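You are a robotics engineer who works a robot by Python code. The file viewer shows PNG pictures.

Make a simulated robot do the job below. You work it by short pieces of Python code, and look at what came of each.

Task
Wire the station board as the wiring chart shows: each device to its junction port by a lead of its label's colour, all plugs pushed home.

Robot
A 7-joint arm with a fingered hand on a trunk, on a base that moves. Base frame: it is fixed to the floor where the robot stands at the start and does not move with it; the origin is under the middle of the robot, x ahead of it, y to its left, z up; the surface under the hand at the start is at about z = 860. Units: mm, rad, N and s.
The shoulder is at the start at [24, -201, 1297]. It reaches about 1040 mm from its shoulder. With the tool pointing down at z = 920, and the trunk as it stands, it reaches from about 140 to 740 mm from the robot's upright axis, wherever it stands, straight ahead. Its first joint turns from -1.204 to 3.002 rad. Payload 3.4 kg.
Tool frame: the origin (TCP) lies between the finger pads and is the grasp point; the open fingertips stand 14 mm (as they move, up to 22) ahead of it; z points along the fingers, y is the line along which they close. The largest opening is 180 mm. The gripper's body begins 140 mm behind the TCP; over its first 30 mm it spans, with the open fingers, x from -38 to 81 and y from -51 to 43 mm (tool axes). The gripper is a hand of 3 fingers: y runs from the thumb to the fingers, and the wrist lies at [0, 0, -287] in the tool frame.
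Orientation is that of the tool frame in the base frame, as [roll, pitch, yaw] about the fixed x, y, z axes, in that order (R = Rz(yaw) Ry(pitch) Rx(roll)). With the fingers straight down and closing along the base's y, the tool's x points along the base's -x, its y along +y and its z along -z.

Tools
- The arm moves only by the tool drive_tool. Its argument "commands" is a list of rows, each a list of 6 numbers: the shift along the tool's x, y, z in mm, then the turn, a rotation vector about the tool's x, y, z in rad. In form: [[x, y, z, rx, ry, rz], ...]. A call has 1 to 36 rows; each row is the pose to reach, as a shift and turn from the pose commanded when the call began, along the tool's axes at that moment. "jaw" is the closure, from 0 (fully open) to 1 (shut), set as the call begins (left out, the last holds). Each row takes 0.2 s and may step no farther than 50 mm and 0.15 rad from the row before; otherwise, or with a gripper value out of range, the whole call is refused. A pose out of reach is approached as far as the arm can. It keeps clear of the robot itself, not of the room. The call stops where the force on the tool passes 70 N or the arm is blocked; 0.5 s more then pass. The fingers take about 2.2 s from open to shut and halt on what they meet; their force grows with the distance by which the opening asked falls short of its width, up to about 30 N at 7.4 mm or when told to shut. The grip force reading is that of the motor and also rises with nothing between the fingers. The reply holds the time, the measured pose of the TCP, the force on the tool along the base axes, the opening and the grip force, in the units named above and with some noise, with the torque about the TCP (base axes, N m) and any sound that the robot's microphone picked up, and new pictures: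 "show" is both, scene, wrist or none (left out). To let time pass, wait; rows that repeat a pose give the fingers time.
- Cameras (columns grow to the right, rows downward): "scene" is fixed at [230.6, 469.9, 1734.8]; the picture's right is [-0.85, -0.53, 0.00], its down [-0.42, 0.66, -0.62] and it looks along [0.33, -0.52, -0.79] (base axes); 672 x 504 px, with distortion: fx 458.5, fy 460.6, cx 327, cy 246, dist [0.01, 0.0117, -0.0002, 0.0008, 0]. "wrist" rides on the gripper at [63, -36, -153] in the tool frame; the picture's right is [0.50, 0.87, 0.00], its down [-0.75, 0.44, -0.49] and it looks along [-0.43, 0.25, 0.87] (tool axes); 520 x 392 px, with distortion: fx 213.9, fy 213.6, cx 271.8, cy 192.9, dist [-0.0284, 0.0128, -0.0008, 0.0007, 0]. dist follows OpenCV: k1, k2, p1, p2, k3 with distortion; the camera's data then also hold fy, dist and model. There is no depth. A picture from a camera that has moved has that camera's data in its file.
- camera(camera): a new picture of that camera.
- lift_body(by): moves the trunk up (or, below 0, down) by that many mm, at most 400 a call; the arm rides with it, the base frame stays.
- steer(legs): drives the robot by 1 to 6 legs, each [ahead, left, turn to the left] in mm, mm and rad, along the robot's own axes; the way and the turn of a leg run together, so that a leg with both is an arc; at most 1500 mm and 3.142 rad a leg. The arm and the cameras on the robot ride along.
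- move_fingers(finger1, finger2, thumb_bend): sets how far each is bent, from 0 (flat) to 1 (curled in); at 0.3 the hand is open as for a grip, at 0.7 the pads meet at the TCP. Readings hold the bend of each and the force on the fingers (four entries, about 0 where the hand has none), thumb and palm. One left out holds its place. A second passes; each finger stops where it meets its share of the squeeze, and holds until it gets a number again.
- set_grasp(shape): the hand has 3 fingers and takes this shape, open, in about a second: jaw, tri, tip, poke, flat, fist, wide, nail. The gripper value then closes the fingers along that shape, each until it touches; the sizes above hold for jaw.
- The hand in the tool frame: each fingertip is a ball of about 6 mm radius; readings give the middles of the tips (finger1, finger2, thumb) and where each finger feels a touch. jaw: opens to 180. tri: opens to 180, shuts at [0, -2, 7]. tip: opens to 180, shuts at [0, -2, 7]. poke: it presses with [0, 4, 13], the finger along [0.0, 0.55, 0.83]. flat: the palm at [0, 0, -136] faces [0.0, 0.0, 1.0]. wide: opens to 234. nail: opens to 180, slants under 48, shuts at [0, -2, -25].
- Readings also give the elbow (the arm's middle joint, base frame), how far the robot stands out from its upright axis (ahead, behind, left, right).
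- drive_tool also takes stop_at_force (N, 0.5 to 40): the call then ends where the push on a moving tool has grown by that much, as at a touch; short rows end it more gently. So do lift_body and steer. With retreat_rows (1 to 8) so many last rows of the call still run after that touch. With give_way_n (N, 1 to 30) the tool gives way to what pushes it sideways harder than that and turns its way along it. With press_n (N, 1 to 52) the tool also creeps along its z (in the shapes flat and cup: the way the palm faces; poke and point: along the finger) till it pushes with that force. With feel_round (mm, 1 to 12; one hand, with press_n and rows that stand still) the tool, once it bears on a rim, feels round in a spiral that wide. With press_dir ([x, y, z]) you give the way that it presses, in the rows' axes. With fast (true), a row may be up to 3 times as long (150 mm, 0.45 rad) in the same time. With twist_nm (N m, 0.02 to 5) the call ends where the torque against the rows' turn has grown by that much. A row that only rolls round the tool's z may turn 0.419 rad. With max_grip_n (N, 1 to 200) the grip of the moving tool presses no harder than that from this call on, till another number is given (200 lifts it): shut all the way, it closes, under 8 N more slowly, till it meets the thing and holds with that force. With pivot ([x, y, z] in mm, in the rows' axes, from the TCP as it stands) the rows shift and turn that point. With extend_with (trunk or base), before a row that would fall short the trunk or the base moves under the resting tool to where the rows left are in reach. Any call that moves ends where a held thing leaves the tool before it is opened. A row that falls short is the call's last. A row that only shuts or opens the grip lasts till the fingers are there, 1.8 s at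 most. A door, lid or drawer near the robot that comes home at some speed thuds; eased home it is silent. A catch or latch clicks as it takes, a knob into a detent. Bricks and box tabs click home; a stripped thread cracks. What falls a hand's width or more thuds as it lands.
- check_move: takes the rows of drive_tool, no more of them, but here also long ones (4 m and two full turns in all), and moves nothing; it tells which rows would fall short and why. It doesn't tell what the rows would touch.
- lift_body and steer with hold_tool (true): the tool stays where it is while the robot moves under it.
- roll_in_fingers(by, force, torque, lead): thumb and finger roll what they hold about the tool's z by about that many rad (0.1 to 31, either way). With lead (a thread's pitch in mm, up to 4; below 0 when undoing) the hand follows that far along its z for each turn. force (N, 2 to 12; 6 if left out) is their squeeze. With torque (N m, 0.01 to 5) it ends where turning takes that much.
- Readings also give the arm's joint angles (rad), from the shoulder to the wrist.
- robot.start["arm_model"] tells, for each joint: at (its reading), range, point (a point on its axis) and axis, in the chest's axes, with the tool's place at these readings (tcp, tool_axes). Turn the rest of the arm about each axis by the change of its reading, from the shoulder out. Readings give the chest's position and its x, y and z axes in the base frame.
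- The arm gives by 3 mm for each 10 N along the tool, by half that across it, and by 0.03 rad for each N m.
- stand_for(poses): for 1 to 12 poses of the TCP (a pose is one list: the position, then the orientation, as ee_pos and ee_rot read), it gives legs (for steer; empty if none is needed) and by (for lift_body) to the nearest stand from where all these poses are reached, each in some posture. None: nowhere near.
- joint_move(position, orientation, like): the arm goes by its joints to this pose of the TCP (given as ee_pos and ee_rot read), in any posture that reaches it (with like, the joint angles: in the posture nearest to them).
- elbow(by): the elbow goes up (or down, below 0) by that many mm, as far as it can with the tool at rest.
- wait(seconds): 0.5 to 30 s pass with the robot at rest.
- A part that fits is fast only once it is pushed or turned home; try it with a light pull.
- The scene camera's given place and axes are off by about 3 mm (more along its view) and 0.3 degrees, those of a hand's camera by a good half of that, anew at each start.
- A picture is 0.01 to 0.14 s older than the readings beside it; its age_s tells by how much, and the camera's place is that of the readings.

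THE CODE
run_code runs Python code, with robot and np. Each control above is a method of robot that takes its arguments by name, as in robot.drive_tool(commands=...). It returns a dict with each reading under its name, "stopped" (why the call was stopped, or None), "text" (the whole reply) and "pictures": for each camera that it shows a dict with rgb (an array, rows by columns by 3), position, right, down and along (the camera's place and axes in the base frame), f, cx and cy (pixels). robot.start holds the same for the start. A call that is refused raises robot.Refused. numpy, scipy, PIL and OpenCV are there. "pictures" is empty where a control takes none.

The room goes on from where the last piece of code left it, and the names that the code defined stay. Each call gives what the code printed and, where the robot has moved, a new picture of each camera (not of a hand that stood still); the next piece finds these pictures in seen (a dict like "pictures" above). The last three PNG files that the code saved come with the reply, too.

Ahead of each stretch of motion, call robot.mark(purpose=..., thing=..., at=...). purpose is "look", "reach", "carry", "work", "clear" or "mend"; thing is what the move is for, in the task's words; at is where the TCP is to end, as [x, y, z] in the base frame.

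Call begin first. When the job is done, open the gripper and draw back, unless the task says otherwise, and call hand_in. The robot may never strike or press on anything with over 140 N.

Request:
begin()

```text
The code runs in /workdir/runs/start0.
time: 0.0
ee_pos: [311.1, -356.9, 1162.4]
ee_rot: [-3.14, 0.0, 3.141]
force: [0.7, -0.6, 0.4]
moment: [0.02, 0.0, -0.02]
opening: 179.8
grip_force: 0.0
shape: jaw
bend: [0.3, 0.3, 0.3]
finger forces: [0.0, 0.0, 0.1, 0.0, 0.0, 0.0]
fingertips: [[83.0, 47.4, 6.6], [-83.3, 48.6, 6.7], [-0.3, -95.4, 7.1]]
joint angles: [1.047, 1.45, -0.531, 2.136, -1.344, 2.03, 2.274]
elbow: [91.8, -579.7, 1290.0]
trunk travel left (down, up): [-404.0, 139.0]
robot x, y, heading: [-3.4, 1.5, -0.003]
stands out: [412.0, 257.0, 239.0, 665.0]
chest position: [6.5, -7.0, 1297.2]
chest axes: [[0.9999, 0.0001, -0.0153], [0.0, 1.0, 0.0058], [0.0153, -0.0058, 0.9999]]
at 0 s; pictures: scene, wrist
```

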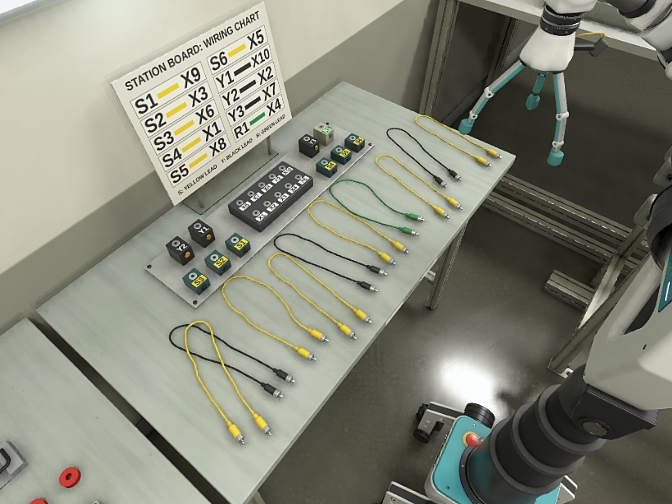

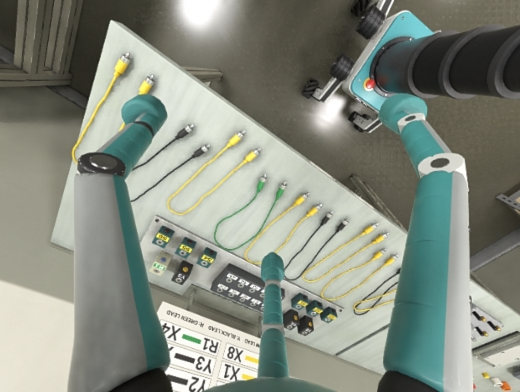

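```python
import numpy as np, cv2, json, os
from PIL import Image
print(robot.start.keys())
for k,v in robot.start.items():
    if k not in('pictures','text'): print(k,v)
for k,p in robot.start['pictures'].items():
    print(k,{a:(b if a!='rgb' else b.shape) for a,b in p.items()})
print(os.getcwd(), os.listdir('.'))
im=robot.start['pictures']['scene']['rgb']
def crop(im,x0,y0,x1,y1,s,name):
    c=cv2.resize(im[y0:y1,x0:x1],None,fx=s,fy=s,interpolation=cv2.INTER_CUBIC)
    Image.fromarray(c).save(name)
crop(im,100,0,310,210,5,'a.png')
crop(im,140,110,380,310,5,'b.png')
crop(im,150,250,400,460,5,'c.png')
print([m for m in dir(robot) if not m.startswith('_')])
```

```text
dict_keys(['stopped', 'text', 'time', 'ee_pos', 'ee_rot', 'force', 'moment', 'opening', 'grip_force', 'shape', 'bend', 'finger forces', 'fingertips', 'joint angles', 'elbow', 'trunk travel left (down, up)', 'robot x, y, heading', 'stands out', 'chest position', 'chest axes', 'pictures', 'arm_model'])
stopped None
time 0.0
ee_pos [311.1, -356.9, 1162.4]
ee_rot [-3.14, 0.0, 3.141]
force [0.7, -0.6, 0.4]
moment [0.02, 0.0, -0.02]
opening 179.8
grip_force 0.0
shape jaw
bend [0.3, 0.3, 0.3]
finger forces [0.0, 0.0, 0.1, 0.0, 0.0, 0.0]
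fingertips [[83.0, 47.4, 6.6], [-83.3, 48.6, 6.7], [-0.3, -95.4, 7.1]]
joint angles [1.047, 1.45, -0.531, 2.136, -1.344, 2.03, 2.274]
elbow [91.8, -579.7, 1290.0]
trunk travel left (down, up) [-404.0, 139.0]
robot x, y, heading [-3.4, 1.5, -0.003]
stands out [412.0, 257.0, 239.0, 665.0]
chest position [6.5, -7.0, 1297.2]
chest axes [[0.9999, 0.0001, -0.0153], [0.0, 1.0, 0.0058], [0.0153, -0.0058, 0.9999]]
arm_model {'at': [1.04737, 1.45054, -0.5311, 2.13593, -1.34408, 2.03017, 2.27504], 'range': [[-1.15192, 2.96706], [-0.40143, 2.56563], [-2.56563, 2.56563], [0.03491, 2.51327], [-2.86234, 2.86234], [-2.00713, 2.00713], [-3.00197, 3.00197]], 'point': [[18.0, -118.6, 1.3], [18.0, -193.5, 1.7], [30.0, -308.1, -4.6], [85.8, -573.6, -3.2], [180.3, -532.9, 54.8], [300.5, -340.9, 161.8], [301.4, -341.5, 106.8]], 'axis': [[-0.0001, -1.0, 0.0058], [-0.4986, -0.0049, -0.8668], [0.104, -0.9931, -0.0541], [-0.4896, -0.0985, 0.8664], [0.6755, 0.5855, 0.4483], [-0.6473, 0.762, -0.0198], [0.0171, -0.0115, -0.9998]], 'slides': [False, False, False, False, False, False, False], 'tcp': [305.4, -344.2, -125.4], 'tool_axes': [[-0.9999, -0.0002, -0.0171], [0.0, 0.9999, -0.0115], [0.0171, -0.0115, -0.9998]]}
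scene {'position': array([ 230.6,  469.9, 1734.8]), 'right': array([-0.8454, -0.5341,  0.    ]), 'down': array([-0.4198,  0.6646, -0.6181]), 'along': array([ 0.3301, -0.5226, -0.7861]), 'f': 458.5, 'cx': 327.0, 'cy': 246.0, 'fy': 460.6, 'dist': array([ 0.01  ,  0.0117, -0.0002,  0.0008,  0.    ]), 'model': 'radial', 'age_s': 0.082, 'rgb': (504, 672, 3)}
wrist {'position': array([ 247.7, -394.6, 1316.1]), 'right': array([-0.5006,  0.8657, -0.0011]), 'down': array([0.7525, 0.4358, 0.4938]), 'along': array([ 0.4279,  0.2463, -0.8696]), 'f': 213.9, 'cx': 271.8, 'cy': 192.9, 'fy': 213.6, 'dist': array([-0.0284,  0.0128, -0.0008,  0.0007,  0.    ]), 'model': 'radial', 'age_s': 0.046, 'rgb': (392, 520, 3)}
/workdir/runs/start0 ['now.json', '.link', '.new', '.mark', '.shown', 'printed.txt', 'pics']
['Refused', 'start']
at 0 s; pictures: a.png, b.png, c.png
```

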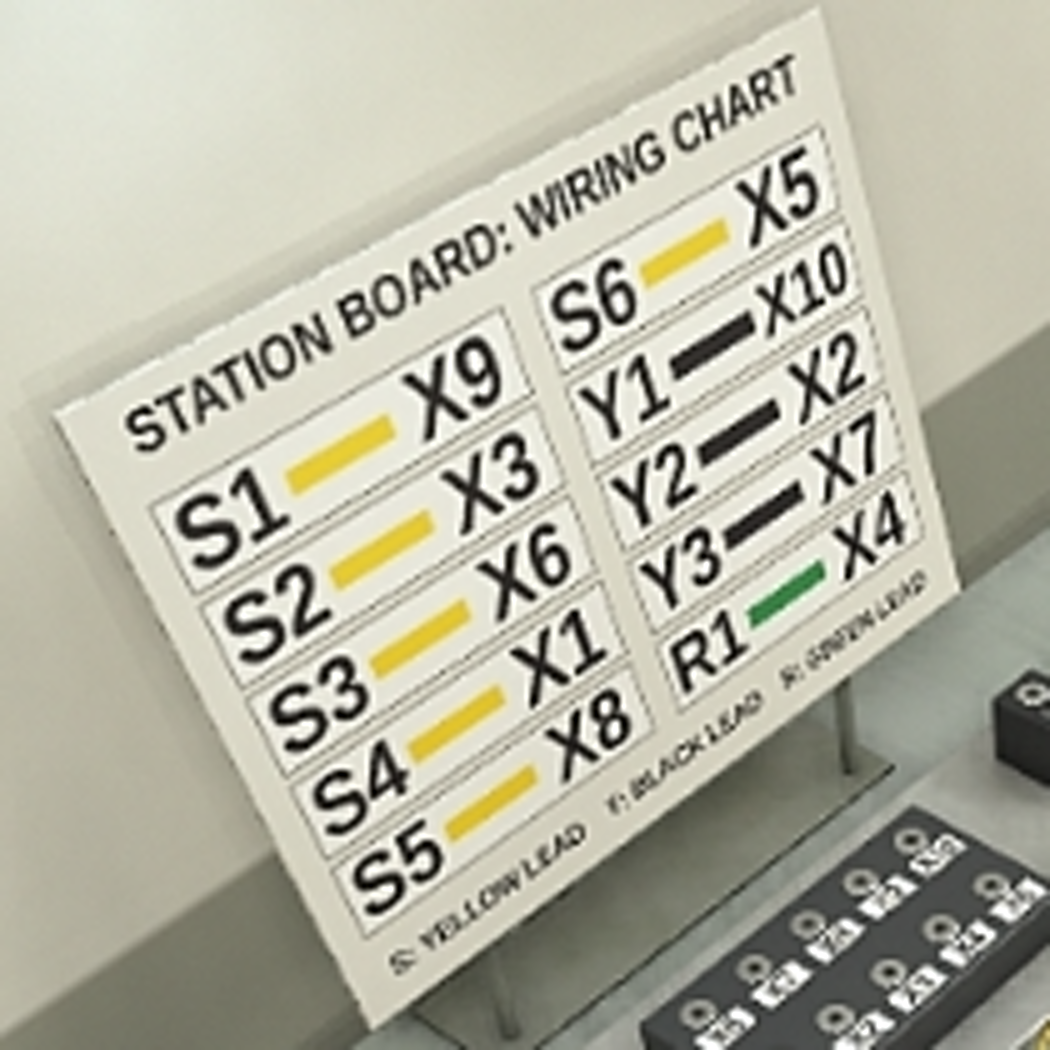

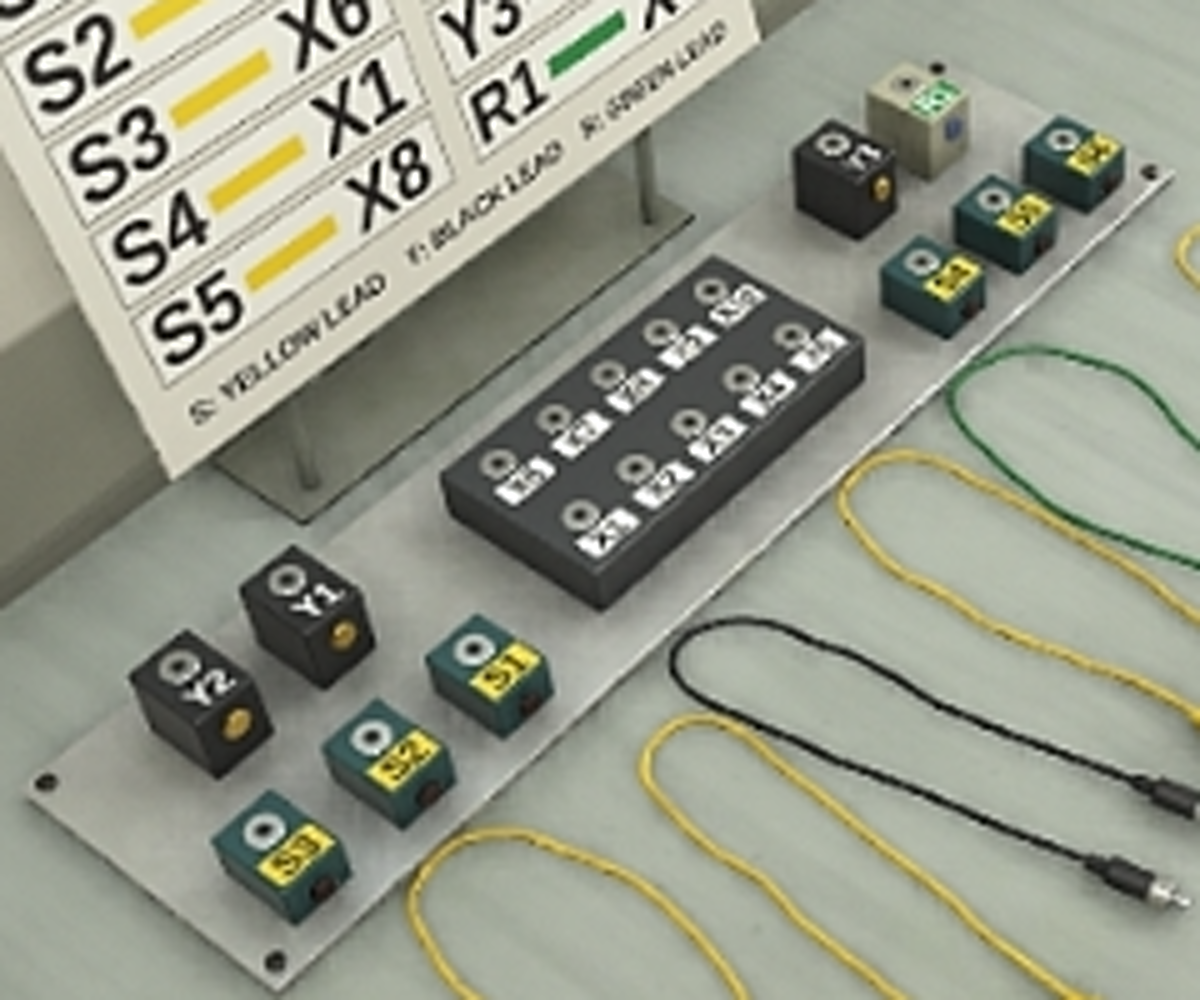

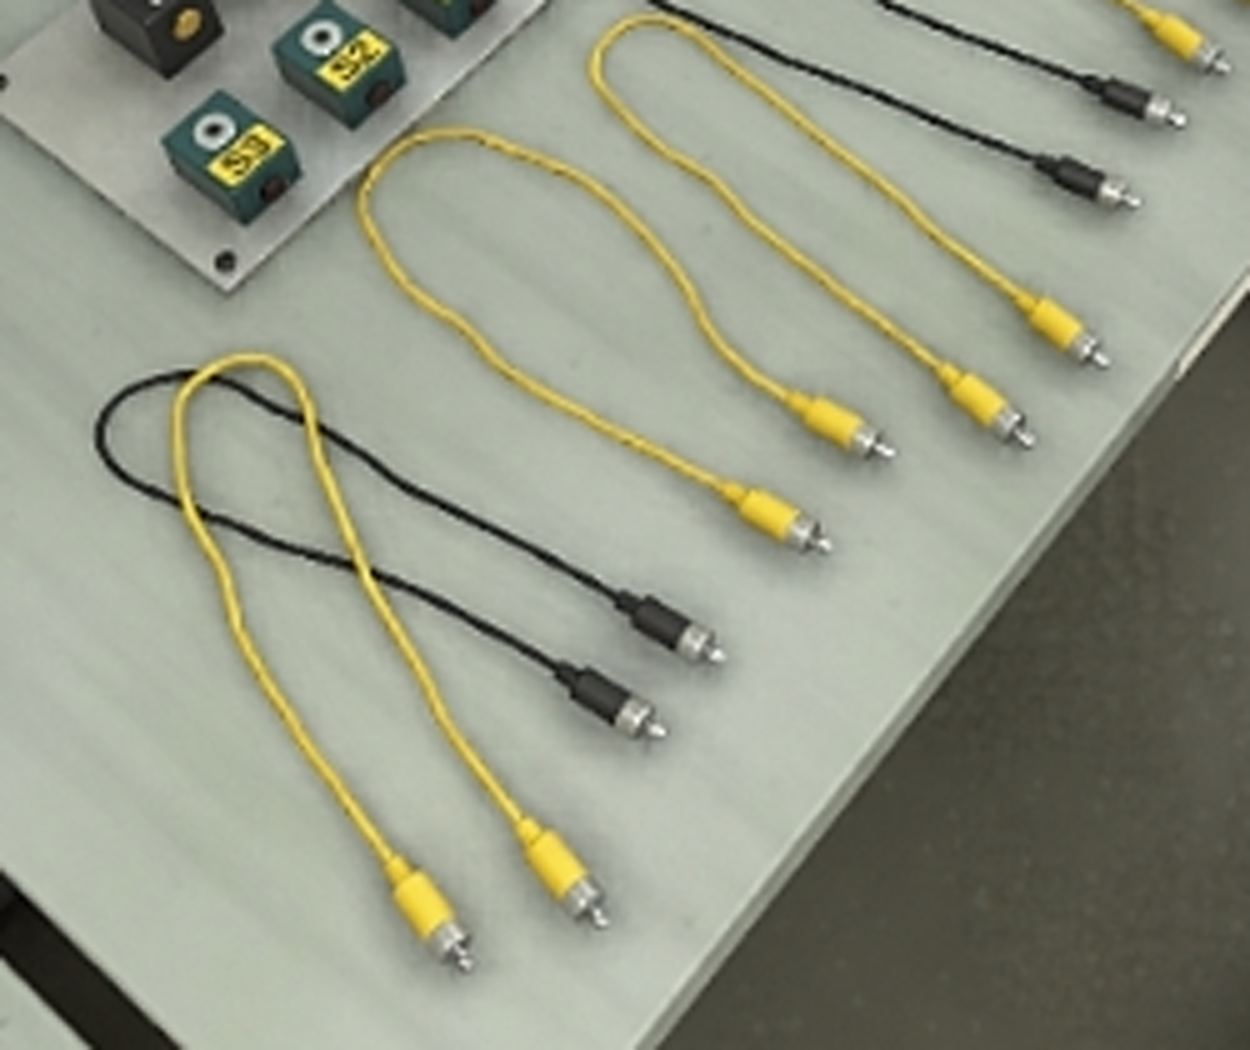

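```python
from scipy.spatial.transform import Rotation as Rot
import time
def K(p): return np.array([[p['f'],0,p['cx']],[0,p['fy'],p['cy']],[0,0,1.]])
def Rc(p):
    M=np.array([p['right'],p['down'],p['along']]).T
    u,s,vt=np.linalg.svd(M); return u@vt
def ray(p,uv):
    uv=np.array(uv,float).reshape(-1,1,2)
    n=cv2.undistortPoints(uv,K(p),np.array(p['dist'],float)).reshape(-1,2)
    d=np.c_[n,np.ones(len(n))]@Rc(p).T
    return d/np.linalg.norm(d,axis=1,keepdims=True)
def onz(p,uv,z):
    d=ray(p,uv); o=np.array(p['position'])
    t=(z-o[2])/d[:,2]
    r=o+d*t[:,None]
    return r[0] if np.ndim(uv)==1 else r
def proj(p,X):
    X=np.array(X,float); one=X.ndim==1
    Xc=(X.reshape(-1,3)-p['position'])@Rc(p)
    uv,_=cv2.projectPoints(Xc,np.zeros(3),np.zeros(3),K(p),np.array(p['dist'],float))
    uv=uv.reshape(-1,2)
    return uv[0] if one else uv
def tri(obs):
    A=np.zeros((3,3));b=np.zeros(3)
    for p,uv in obs:
        d=ray(p,uv)[0];M=np.eye(3)-np.outer(d,d);A+=M;b+=M@p['position']
    X=np.linalg.solve(A,b)
    return X,[np.round(proj(p,X)-uv,2) for p,uv in obs]
def avg(cam,n=6):
    ps=[robot.camera(camera=cam)['pictures'][cam] for i in range(n)]
    p=dict(ps[-1]); p['rgb']=np.clip(np.mean([q['rgb'].astype(float) for q in ps],0),0,255).round().astype(np.uint8)
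    for k in('position','right','down','along'): p[k]=np.mean([q[k] for q in ps],0)
    return p
def ortho(p,x0,x1,y0,y1,z,s=2,name=None,grid=50):
    # picture up = +x, left = +y
    xs=np.arange(x1,x0,-1/s); ys=np.arange(y1,y0,-1/s)
    Y,X=np.meshgrid(ys,xs)
    P=np.stack([X,Y,np.full_like(X,z)],-1).reshape(-1,3)
    Xc=(P-p['position'])@Rc(p)
    a=Xc[:,0]/Xc[:,2];b=Xc[:,1]/Xc[:,2];r2=a*a+b*b
    k1,k2,p1,p2,k3=p['dist']
    f=1+k1*r2+k2*r2*r2+k3*r2**3
    u=(a*f+2*p1*a*b+p2*(r2+2*a*a))*p['f']+p['cx']; v=(b*f+p1*(r2+2*b*b)+2*p2*a*b)*p['fy']+p['cy']
    u[Xc[:,2]<=0]=-10
    im=cv2.remap(p['rgb'],u.reshape(X.shape).astype(np.float32),v.reshape(X.shape).astype(np.float32),cv2.INTER_CUBIC)
    if grid:
        im=im.copy()
        for x in np.arange(np.ceil(x0/grid)*grid,x1,grid):
            r=int(round((x1-x)*s)); cv2.line(im,(0,r),(12,r),(255,0,0),1); cv2.putText(im,'%d'%x,(14,r+4),0,0.4,(255,0,0),1)
            for y in np.arange(np.ceil(y0/grid)*grid,y1,grid):
                c=int(round((y1-y)*s)); cv2.drawMarker(im,(c,r),(255,0,0),cv2.MARKER_CROSS,5,1)
        for y in np.arange(np.ceil(y0/grid)*grid,y1,grid):
            c=int(round((y1-y)*s)); cv2.putText(im,'%d'%y,(c-12,12),0,0.4,(255,0,0),1)
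    if name: Image.fromarray(im).save(name)
    return im
t0=time.time()
S0=avg('scene',8); W0=avg('wrist',8)
print(time.time()-t0)
r=robot.camera(camera='scene'); print(r['text'])
ortho(S0,200,850,-700,650,860,1.2,'a.png')
ortho(W0,200,850,-700,650,860,1.2,'b.png')
crop(W0['rgb'],40,30,420,392,4,'c.png')
```

```text
10.530292987823486
taken
at 0 s; pictures: a.png, b.png, c.png
```

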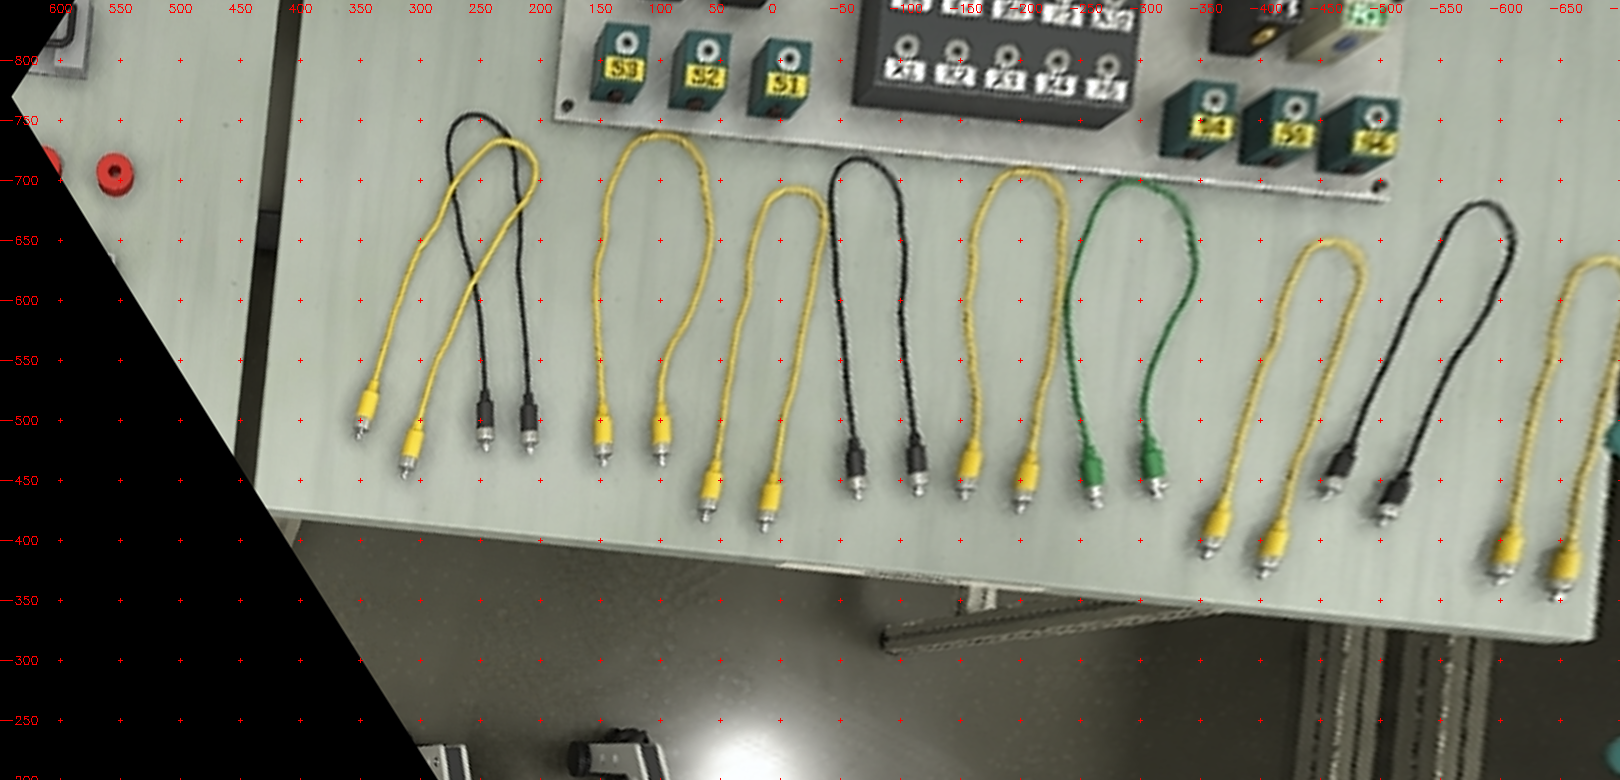

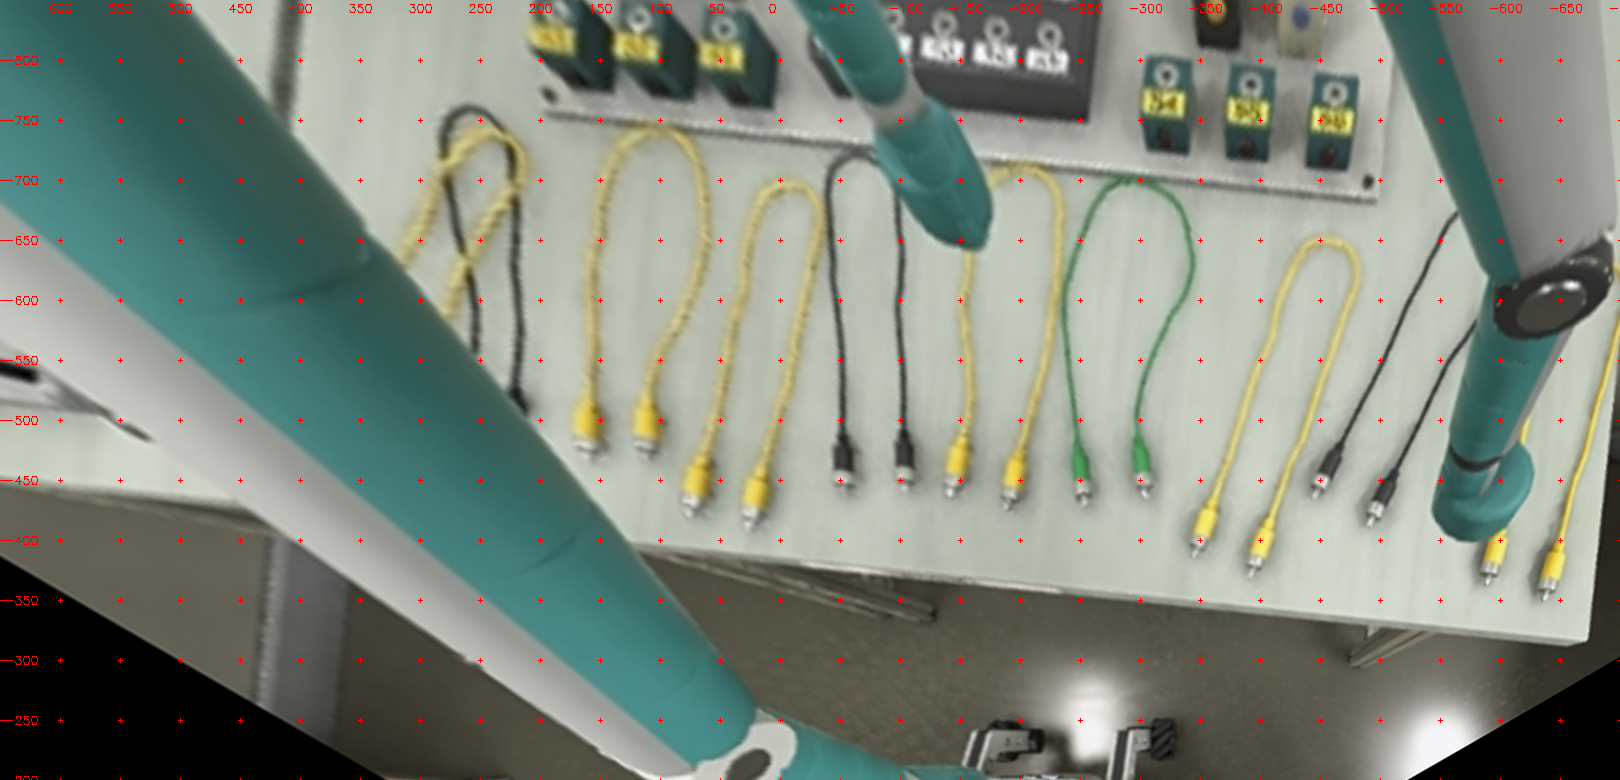

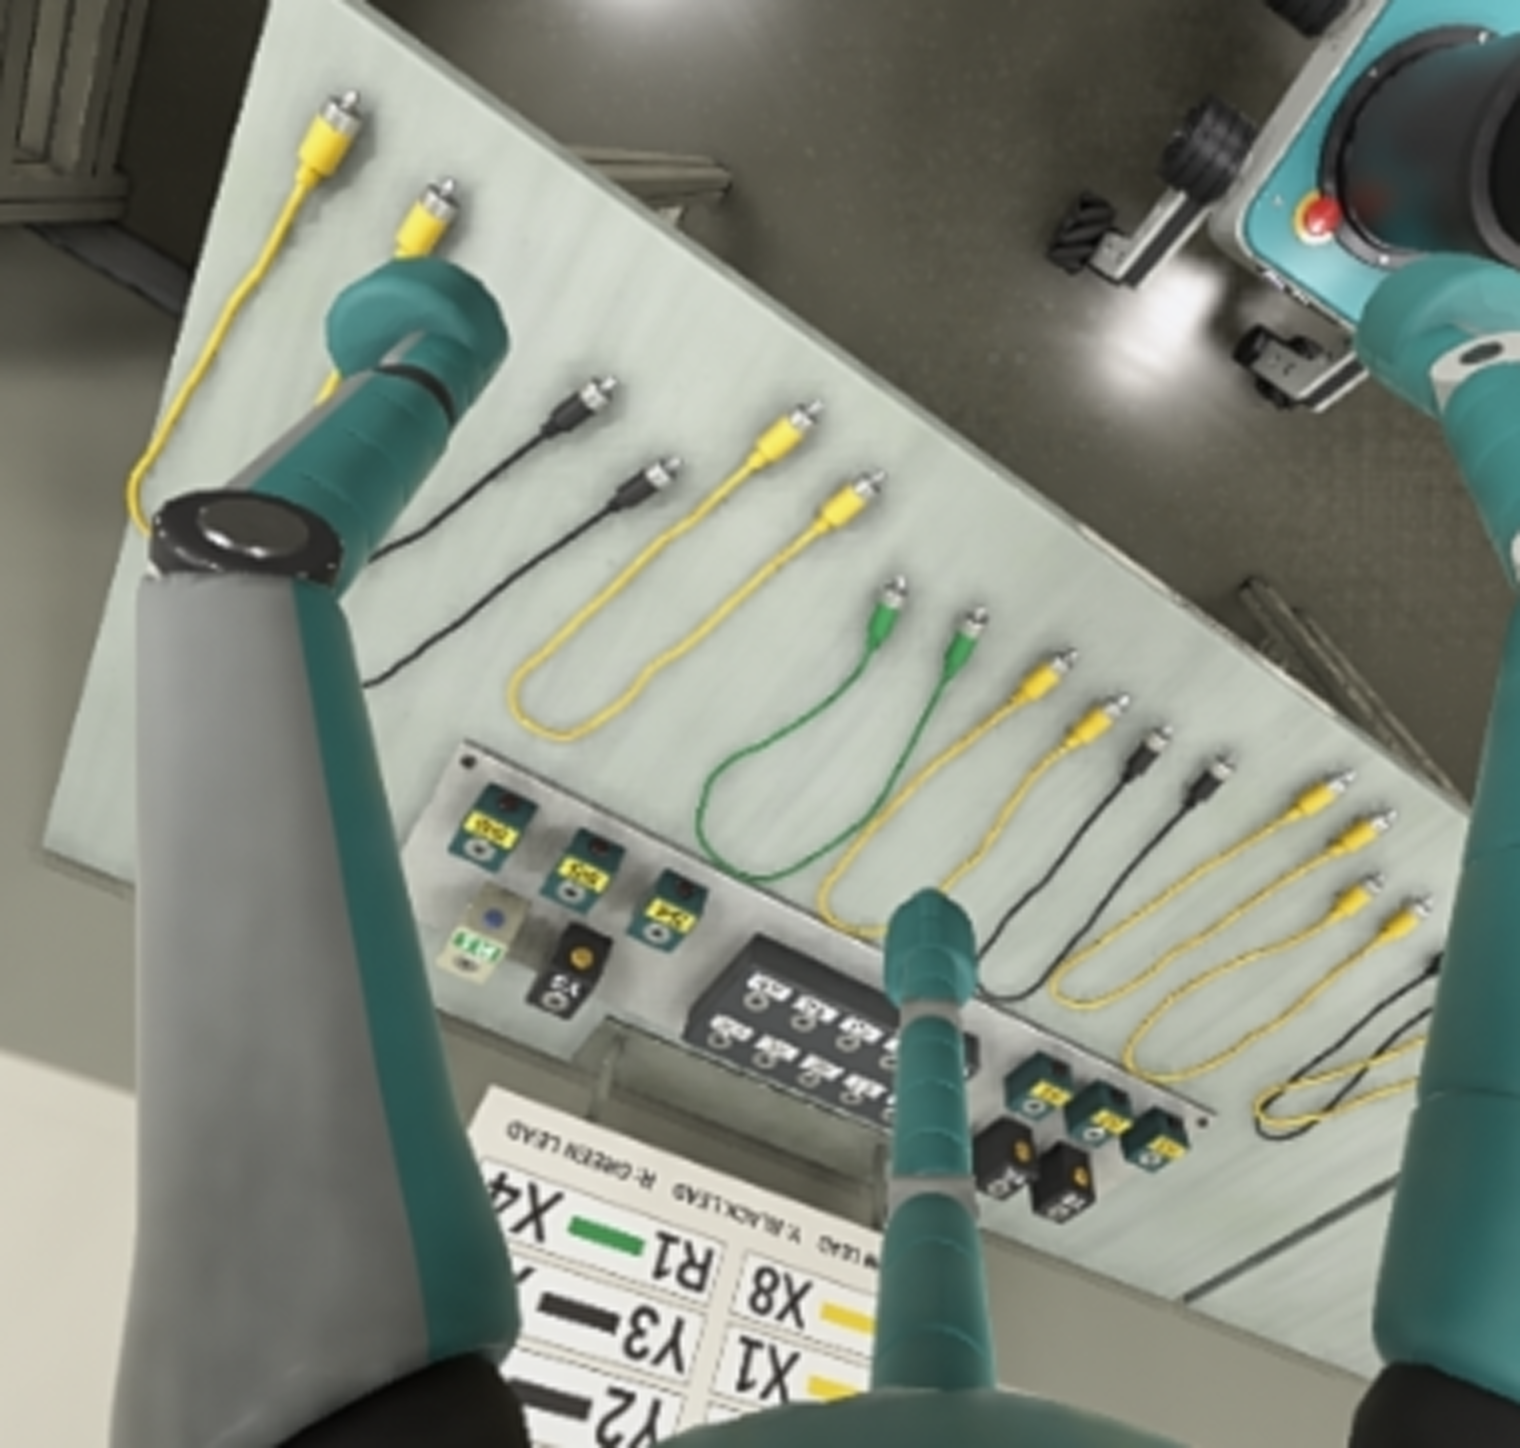

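```python
crop(S0['rgb'],440,0,640,180,6,'a.png')
Image.fromarray(cv2.resize(W0['rgb'],None,fx=3,fy=3,interpolation=cv2.INTER_CUBIC)).save('b.png')
ortho(S0,650,1100,-600,300,890,1.8,'c.png')
def Rt(rot): return Rot.from_euler('xyz',rot).as_matrix()
R0=Rt(robot.start['ee_rot']);p0=np.array(robot.start['ee_pos'])
for t in robot.start['fingertips']:
    X=p0+R0@t
    print(X,(proj(S0,X)-[440,0])*6,proj(W0,X)*3)
print(open('now.json').read()[:1500]); print(os.listdir('pics'))
```

```text
[ 228.12810009 -309.4613897  1155.72451662] [664.04006013 963.69869887] [1165.66506013  341.13628264]
[ 394.42878197 -308.36010899 1155.62260557] [156.59855868 786.41161315] [819.40300178 775.12095337]
[ 311.34345417 -452.31134788 1155.45194809] [538.92969224 644.42178912] [475.94028257 343.42189057]
{"scene": "pics/001_scene", "wrist": "pics/001_wrist"}
['001_scene.png', '016_wrist.json', '009_scene.png', '000_scene.png', '006_scene.png', '009_scene.json', '002_scene.png', '007_scene.png', '010_wrist.png', '000_wrist.json', '000_scene.json', '001_wrist.json', '014_wrist.json', '005_scene.png', '001_wrist.png', '013_wrist.png', '017_wrist.json', '005_scene.json', '003_scene.json', '003_scene.png', '000_wrist.png', '006_scene.json', '014_wrist.png', '012_wrist.json', '012_wrist.png', '007_scene.json', '015_wrist.json', '018_scene.json', '018_scene.png', '008_scene.png', '017_wrist.png', '004_scene.json', '015_wrist.png', '016_wrist.png', '002_scene.json', '004_scene.png', '008_scene.json', '011_wrist.png', '010_wrist.json', '001_scene.json', '011_wrist.json', '013_wrist.json']
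at 0 s; pictures: a.png, b.png, c.png
```

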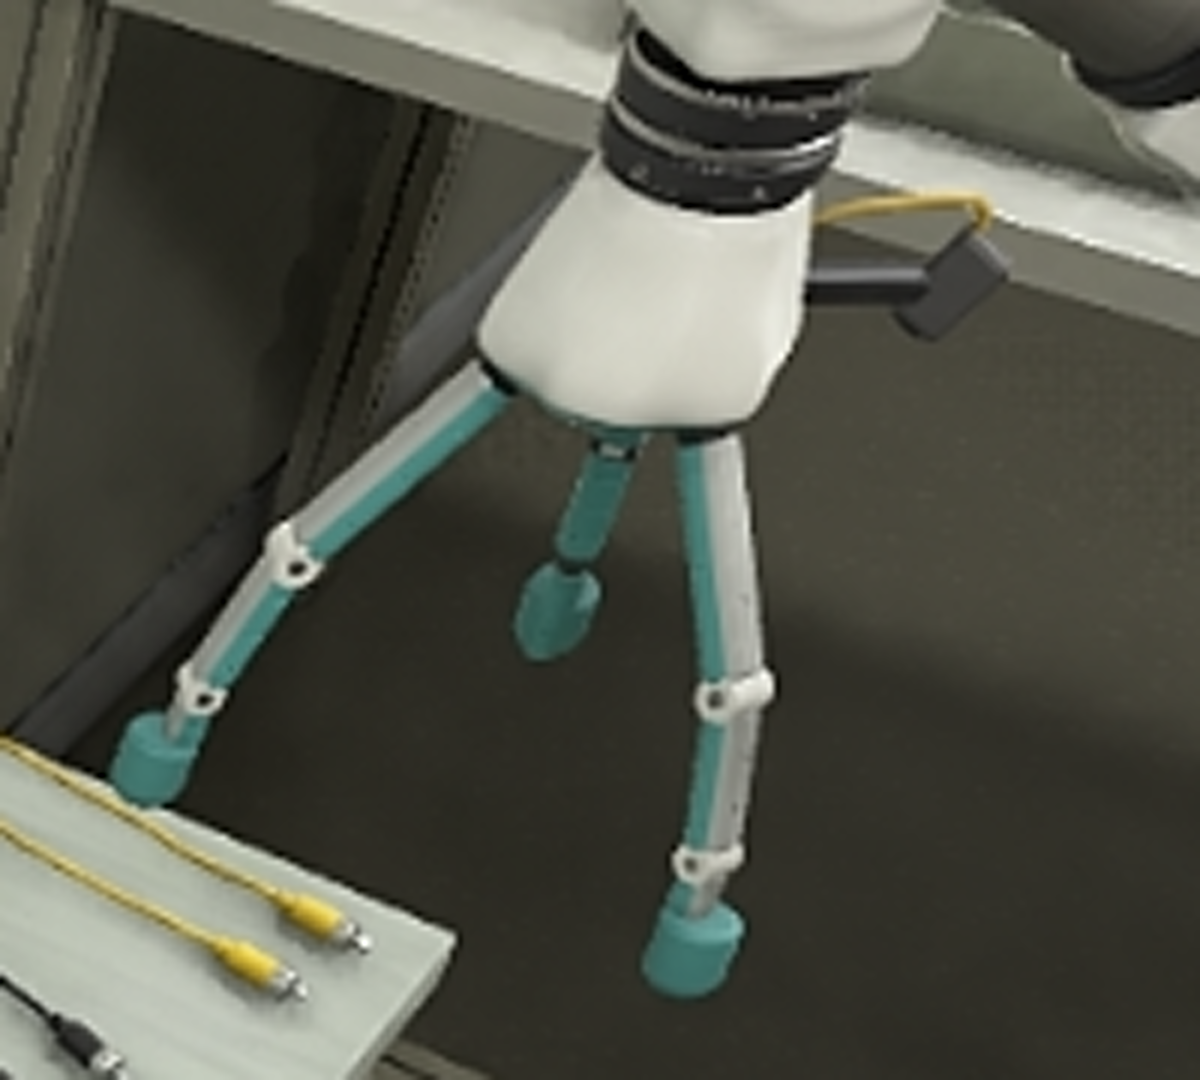

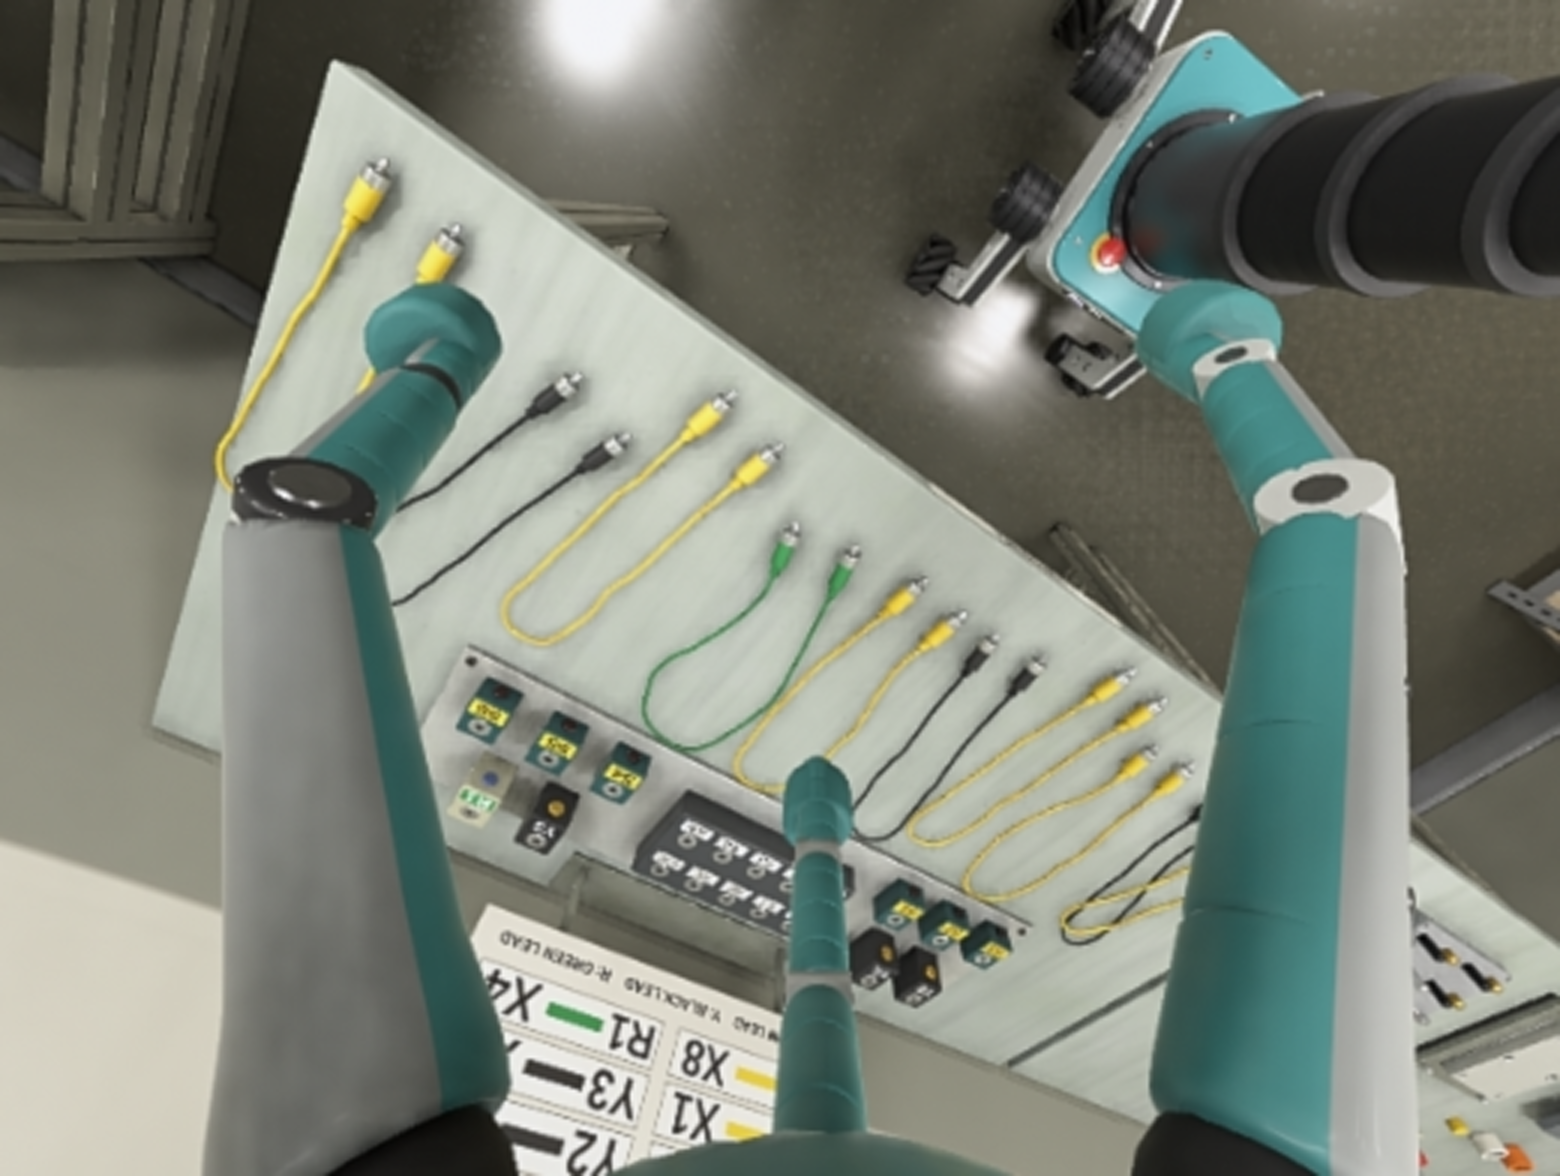

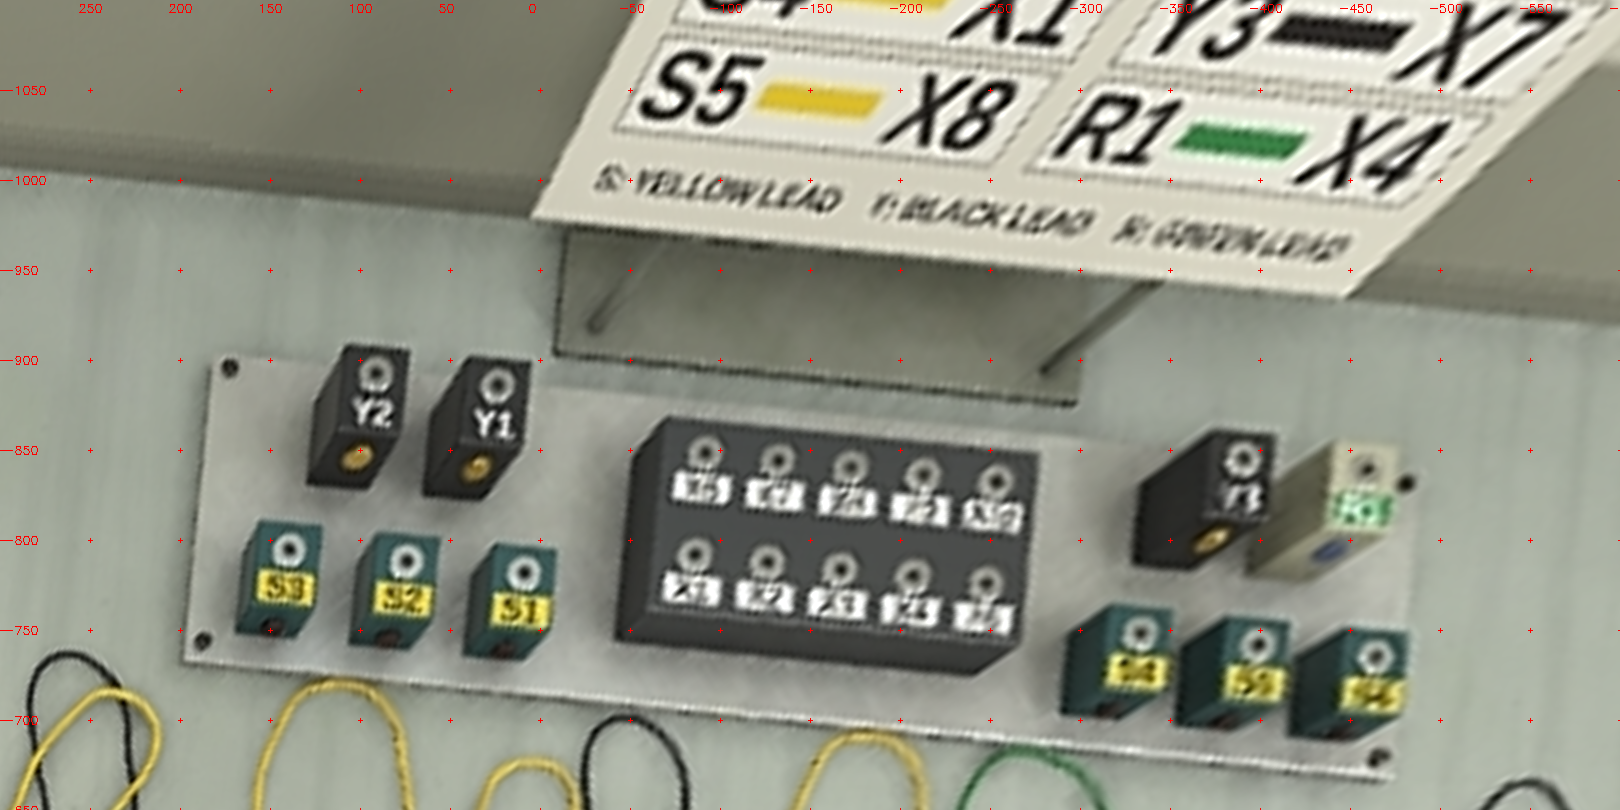

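```python
def show(im,x0,y0,x1,y1,s,name,pts=None,step=10):
    c=cv2.resize(im[y0:y1,x0:x1],None,fx=s,fy=s,interpolation=cv2.INTER_CUBIC).copy()
    f=lambda u,v:(int(round((u-x0+.5)*s-.5)),int(round((v-y0+.5)*s-.5)))
    for u in range(-(-x0//step)*step,x1,step):
        a=f(u,y0)[0]; cv2.line(c,(a,0),(a,6),(255,0,0),1); cv2.putText(c,str(u),(a-10,18),0,0.38,(255,0,0),1)
    for v in range(-(-y0//step)*step,y1,step):
        a=f(x0,v)[1]; cv2.line(c,(0,a),(6,a),(255,0,0),1); cv2.putText(c,str(v),(8,a+4),0,0.38,(255,0,0),1)
    if pts is not None:
        for q in pts: cv2.drawMarker(c,f(*q),(255,0,255),cv2.MARKER_CROSS,7,1)
    if name: Image.fromarray(c).save(name)
    return c
# scene socket pixels from the 5x crop (140,110)
sb={'S3':(264,830),'S2':(370,737),'S1':(474,650),'Y2':(179,666),'Y1':(287,580),'X1':(581,517),'X2':(635,469),'X3':(689,424),'X4':(741,380),'X5':(792,336),
'X6':(498,465),'X7':(554,419),'X8':(608,375),'X9':(660,333),'X10':(711,291),'S4':(923,262),'S5':(994,199),'S6':(1064,139),'Y3':(834,145),'R1':(905,84)}
sb={k:np.array([140+(u+.5)/5-.5,110+(v+.5)/5-.5]) for k,(u,v) in sb.items()}
wb={'S6':(478,849),'S5':(571,893),'S4':(656,933),'R1':(464,964),'Y3':(555,999),'X5':(760,997),'X4':(806,1019),'X3':(849,1037),'X10':(721,1036),'X9':(767,1056),'X8':(812,1075),'X7':(854,1092),'S1':(1034,1107),'S2':(1094,1134),'S3':(1151,1160),'Y1':(995,1189),'Y2':(1055,1212)}
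wb={k:np.array([40+(u+.5)/4-.5,30+(v+.5)/4-.5]) for k,(u,v) in wb.items()}
for k in wb:
    X,e=tri([(S0,sb[k]),(W0,wb[k])]); print(k,X.round(1),e)
print('table corner',tri([(S0,(515.7,156.2)),(W0,(111,20.3))]))
print('table corner back',tri([(S0,(340.5,81)),(W0,(50.5,240))]))
print('plate bolt R',tri([(S0,(140+1149/5-.4,110+171/5-.4)),(W0,(40+467/4-.4,30+762/4-.4))]))
print('plate bolt L',tri([(S0,(140+275/5-.4,110+961/5-.4)),(W0,(40+1202/4-.4,30+1122/4-.4))]))
print('chart BR',tri([(S0,(100+961/5,592/5)),(W0,(40+490/4,30+1087/4))]))
print('leg foot',onz(S0,(433,308),0), 'wheels',onz(S0,(425,425),30),onz(S0,(388,498),30))
Image.fromarray(cv2.resize(S0['rgb'],None,fx=2.4,fy=2.4,interpolation=cv2.INTER_CUBIC)).save('a.png')
show(W0['rgb'],110,80,180,150,12,'b.png')
show(W0['rgb'],245,240,305,310,12,'c.png')
```

```text
S6 [ 730.8 -457.6  896.5] [array([0.01, 0.04]), array([-0.03,  0.03])]
S5 [ 737.5 -391.8  896.8] [array([0., 0.]), array([-0.,  0.])]
S4 [ 743.8 -327.8  896.6] [array([-0.08, -0.2 ]), array([ 0.15, -0.17])]
R1 [ 824.2 -435.   911.6] [array([-0.03, -0.14]), array([ 0.12, -0.11])]
Y3 [ 828.6 -368.7  910.9] [array([-0.01, -0.05]), array([ 0.04, -0.04])]
X5 [ 767.6 -238.4  899.4] [array([0.17, 0.41]), array([-0.27,  0.33])]
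X4 [ 772.3 -198.2  899.1] [array([0.08, 0.19]), array([-0.11,  0.15])]
X3 [ 777.5 -159.7  897.1] [array([0.11, 0.24]), array([-0.14,  0.19])]
X10 [ 825.  -245.1  898.1] [array([0.11, 0.3 ]), array([-0.19,  0.23])]
X9 [ 829.  -204.6  898.1] [array([0.09, 0.24]), array([-0.14,  0.18])]
X8 [ 832.3 -164.3  898.8] [array([0.14, 0.34]), array([-0.19,  0.26])]
X7 [ 836.7 -124.8  897.9] [array([0.17, 0.4 ]), array([-0.22,  0.3 ])]
S1 [778.6  11.9 896.6] [array([-0.31, -0.58]), array([ 0.27, -0.41])]
S2 [786.   77.  896.3] [array([-0.26, -0.47]), array([ 0.2 , -0.32])]
S3 [791.6 141.3 897.1] [array([-0.36, -0.63]), array([ 0.25, -0.41])]
Y1 [872.4  33.3 911.5] [array([-0.51, -1.11]), array([ 0.48, -0.77])]
Y2 [878.5  99.1 911.3] [array([-0.46, -0.93]), array([ 0.37, -0.62])]
table corner (array([ 316.06800693, -668.81745218,  863.89479848]), [array([-0.14, -0.09]), array([ 0.1 , -0.27])])
table corner back (array([ 944.55527024, -746.44230513,  848.05154627]), [array([0.02, 0.25]), array([-0.34,  0.18])])
plate bolt R (array([ 690.30516556, -488.50953634,  869.52798544]), [array([0.04, 0.12]), array([-0.11,  0.1 ])])
plate bolt L (array([758.42345081, 179.75477486, 869.13479691]), [array([-0.35, -0.56]), array([ 0.22, -0.35])])
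chart BR (array([ 882.59764528, -380.27248461,  951.90927161]), [array([-0.15, -0.71]), array([ 0.59, -0.6 ])])
leg foot [ 387.20283908 -640.80484937    0.        ] wheels [ 209.42475816 -159.55441606   30.        ] [214.79516293 119.02944048  30.        ]
at 0 s; pictures: a.png, b.png, c.png
```

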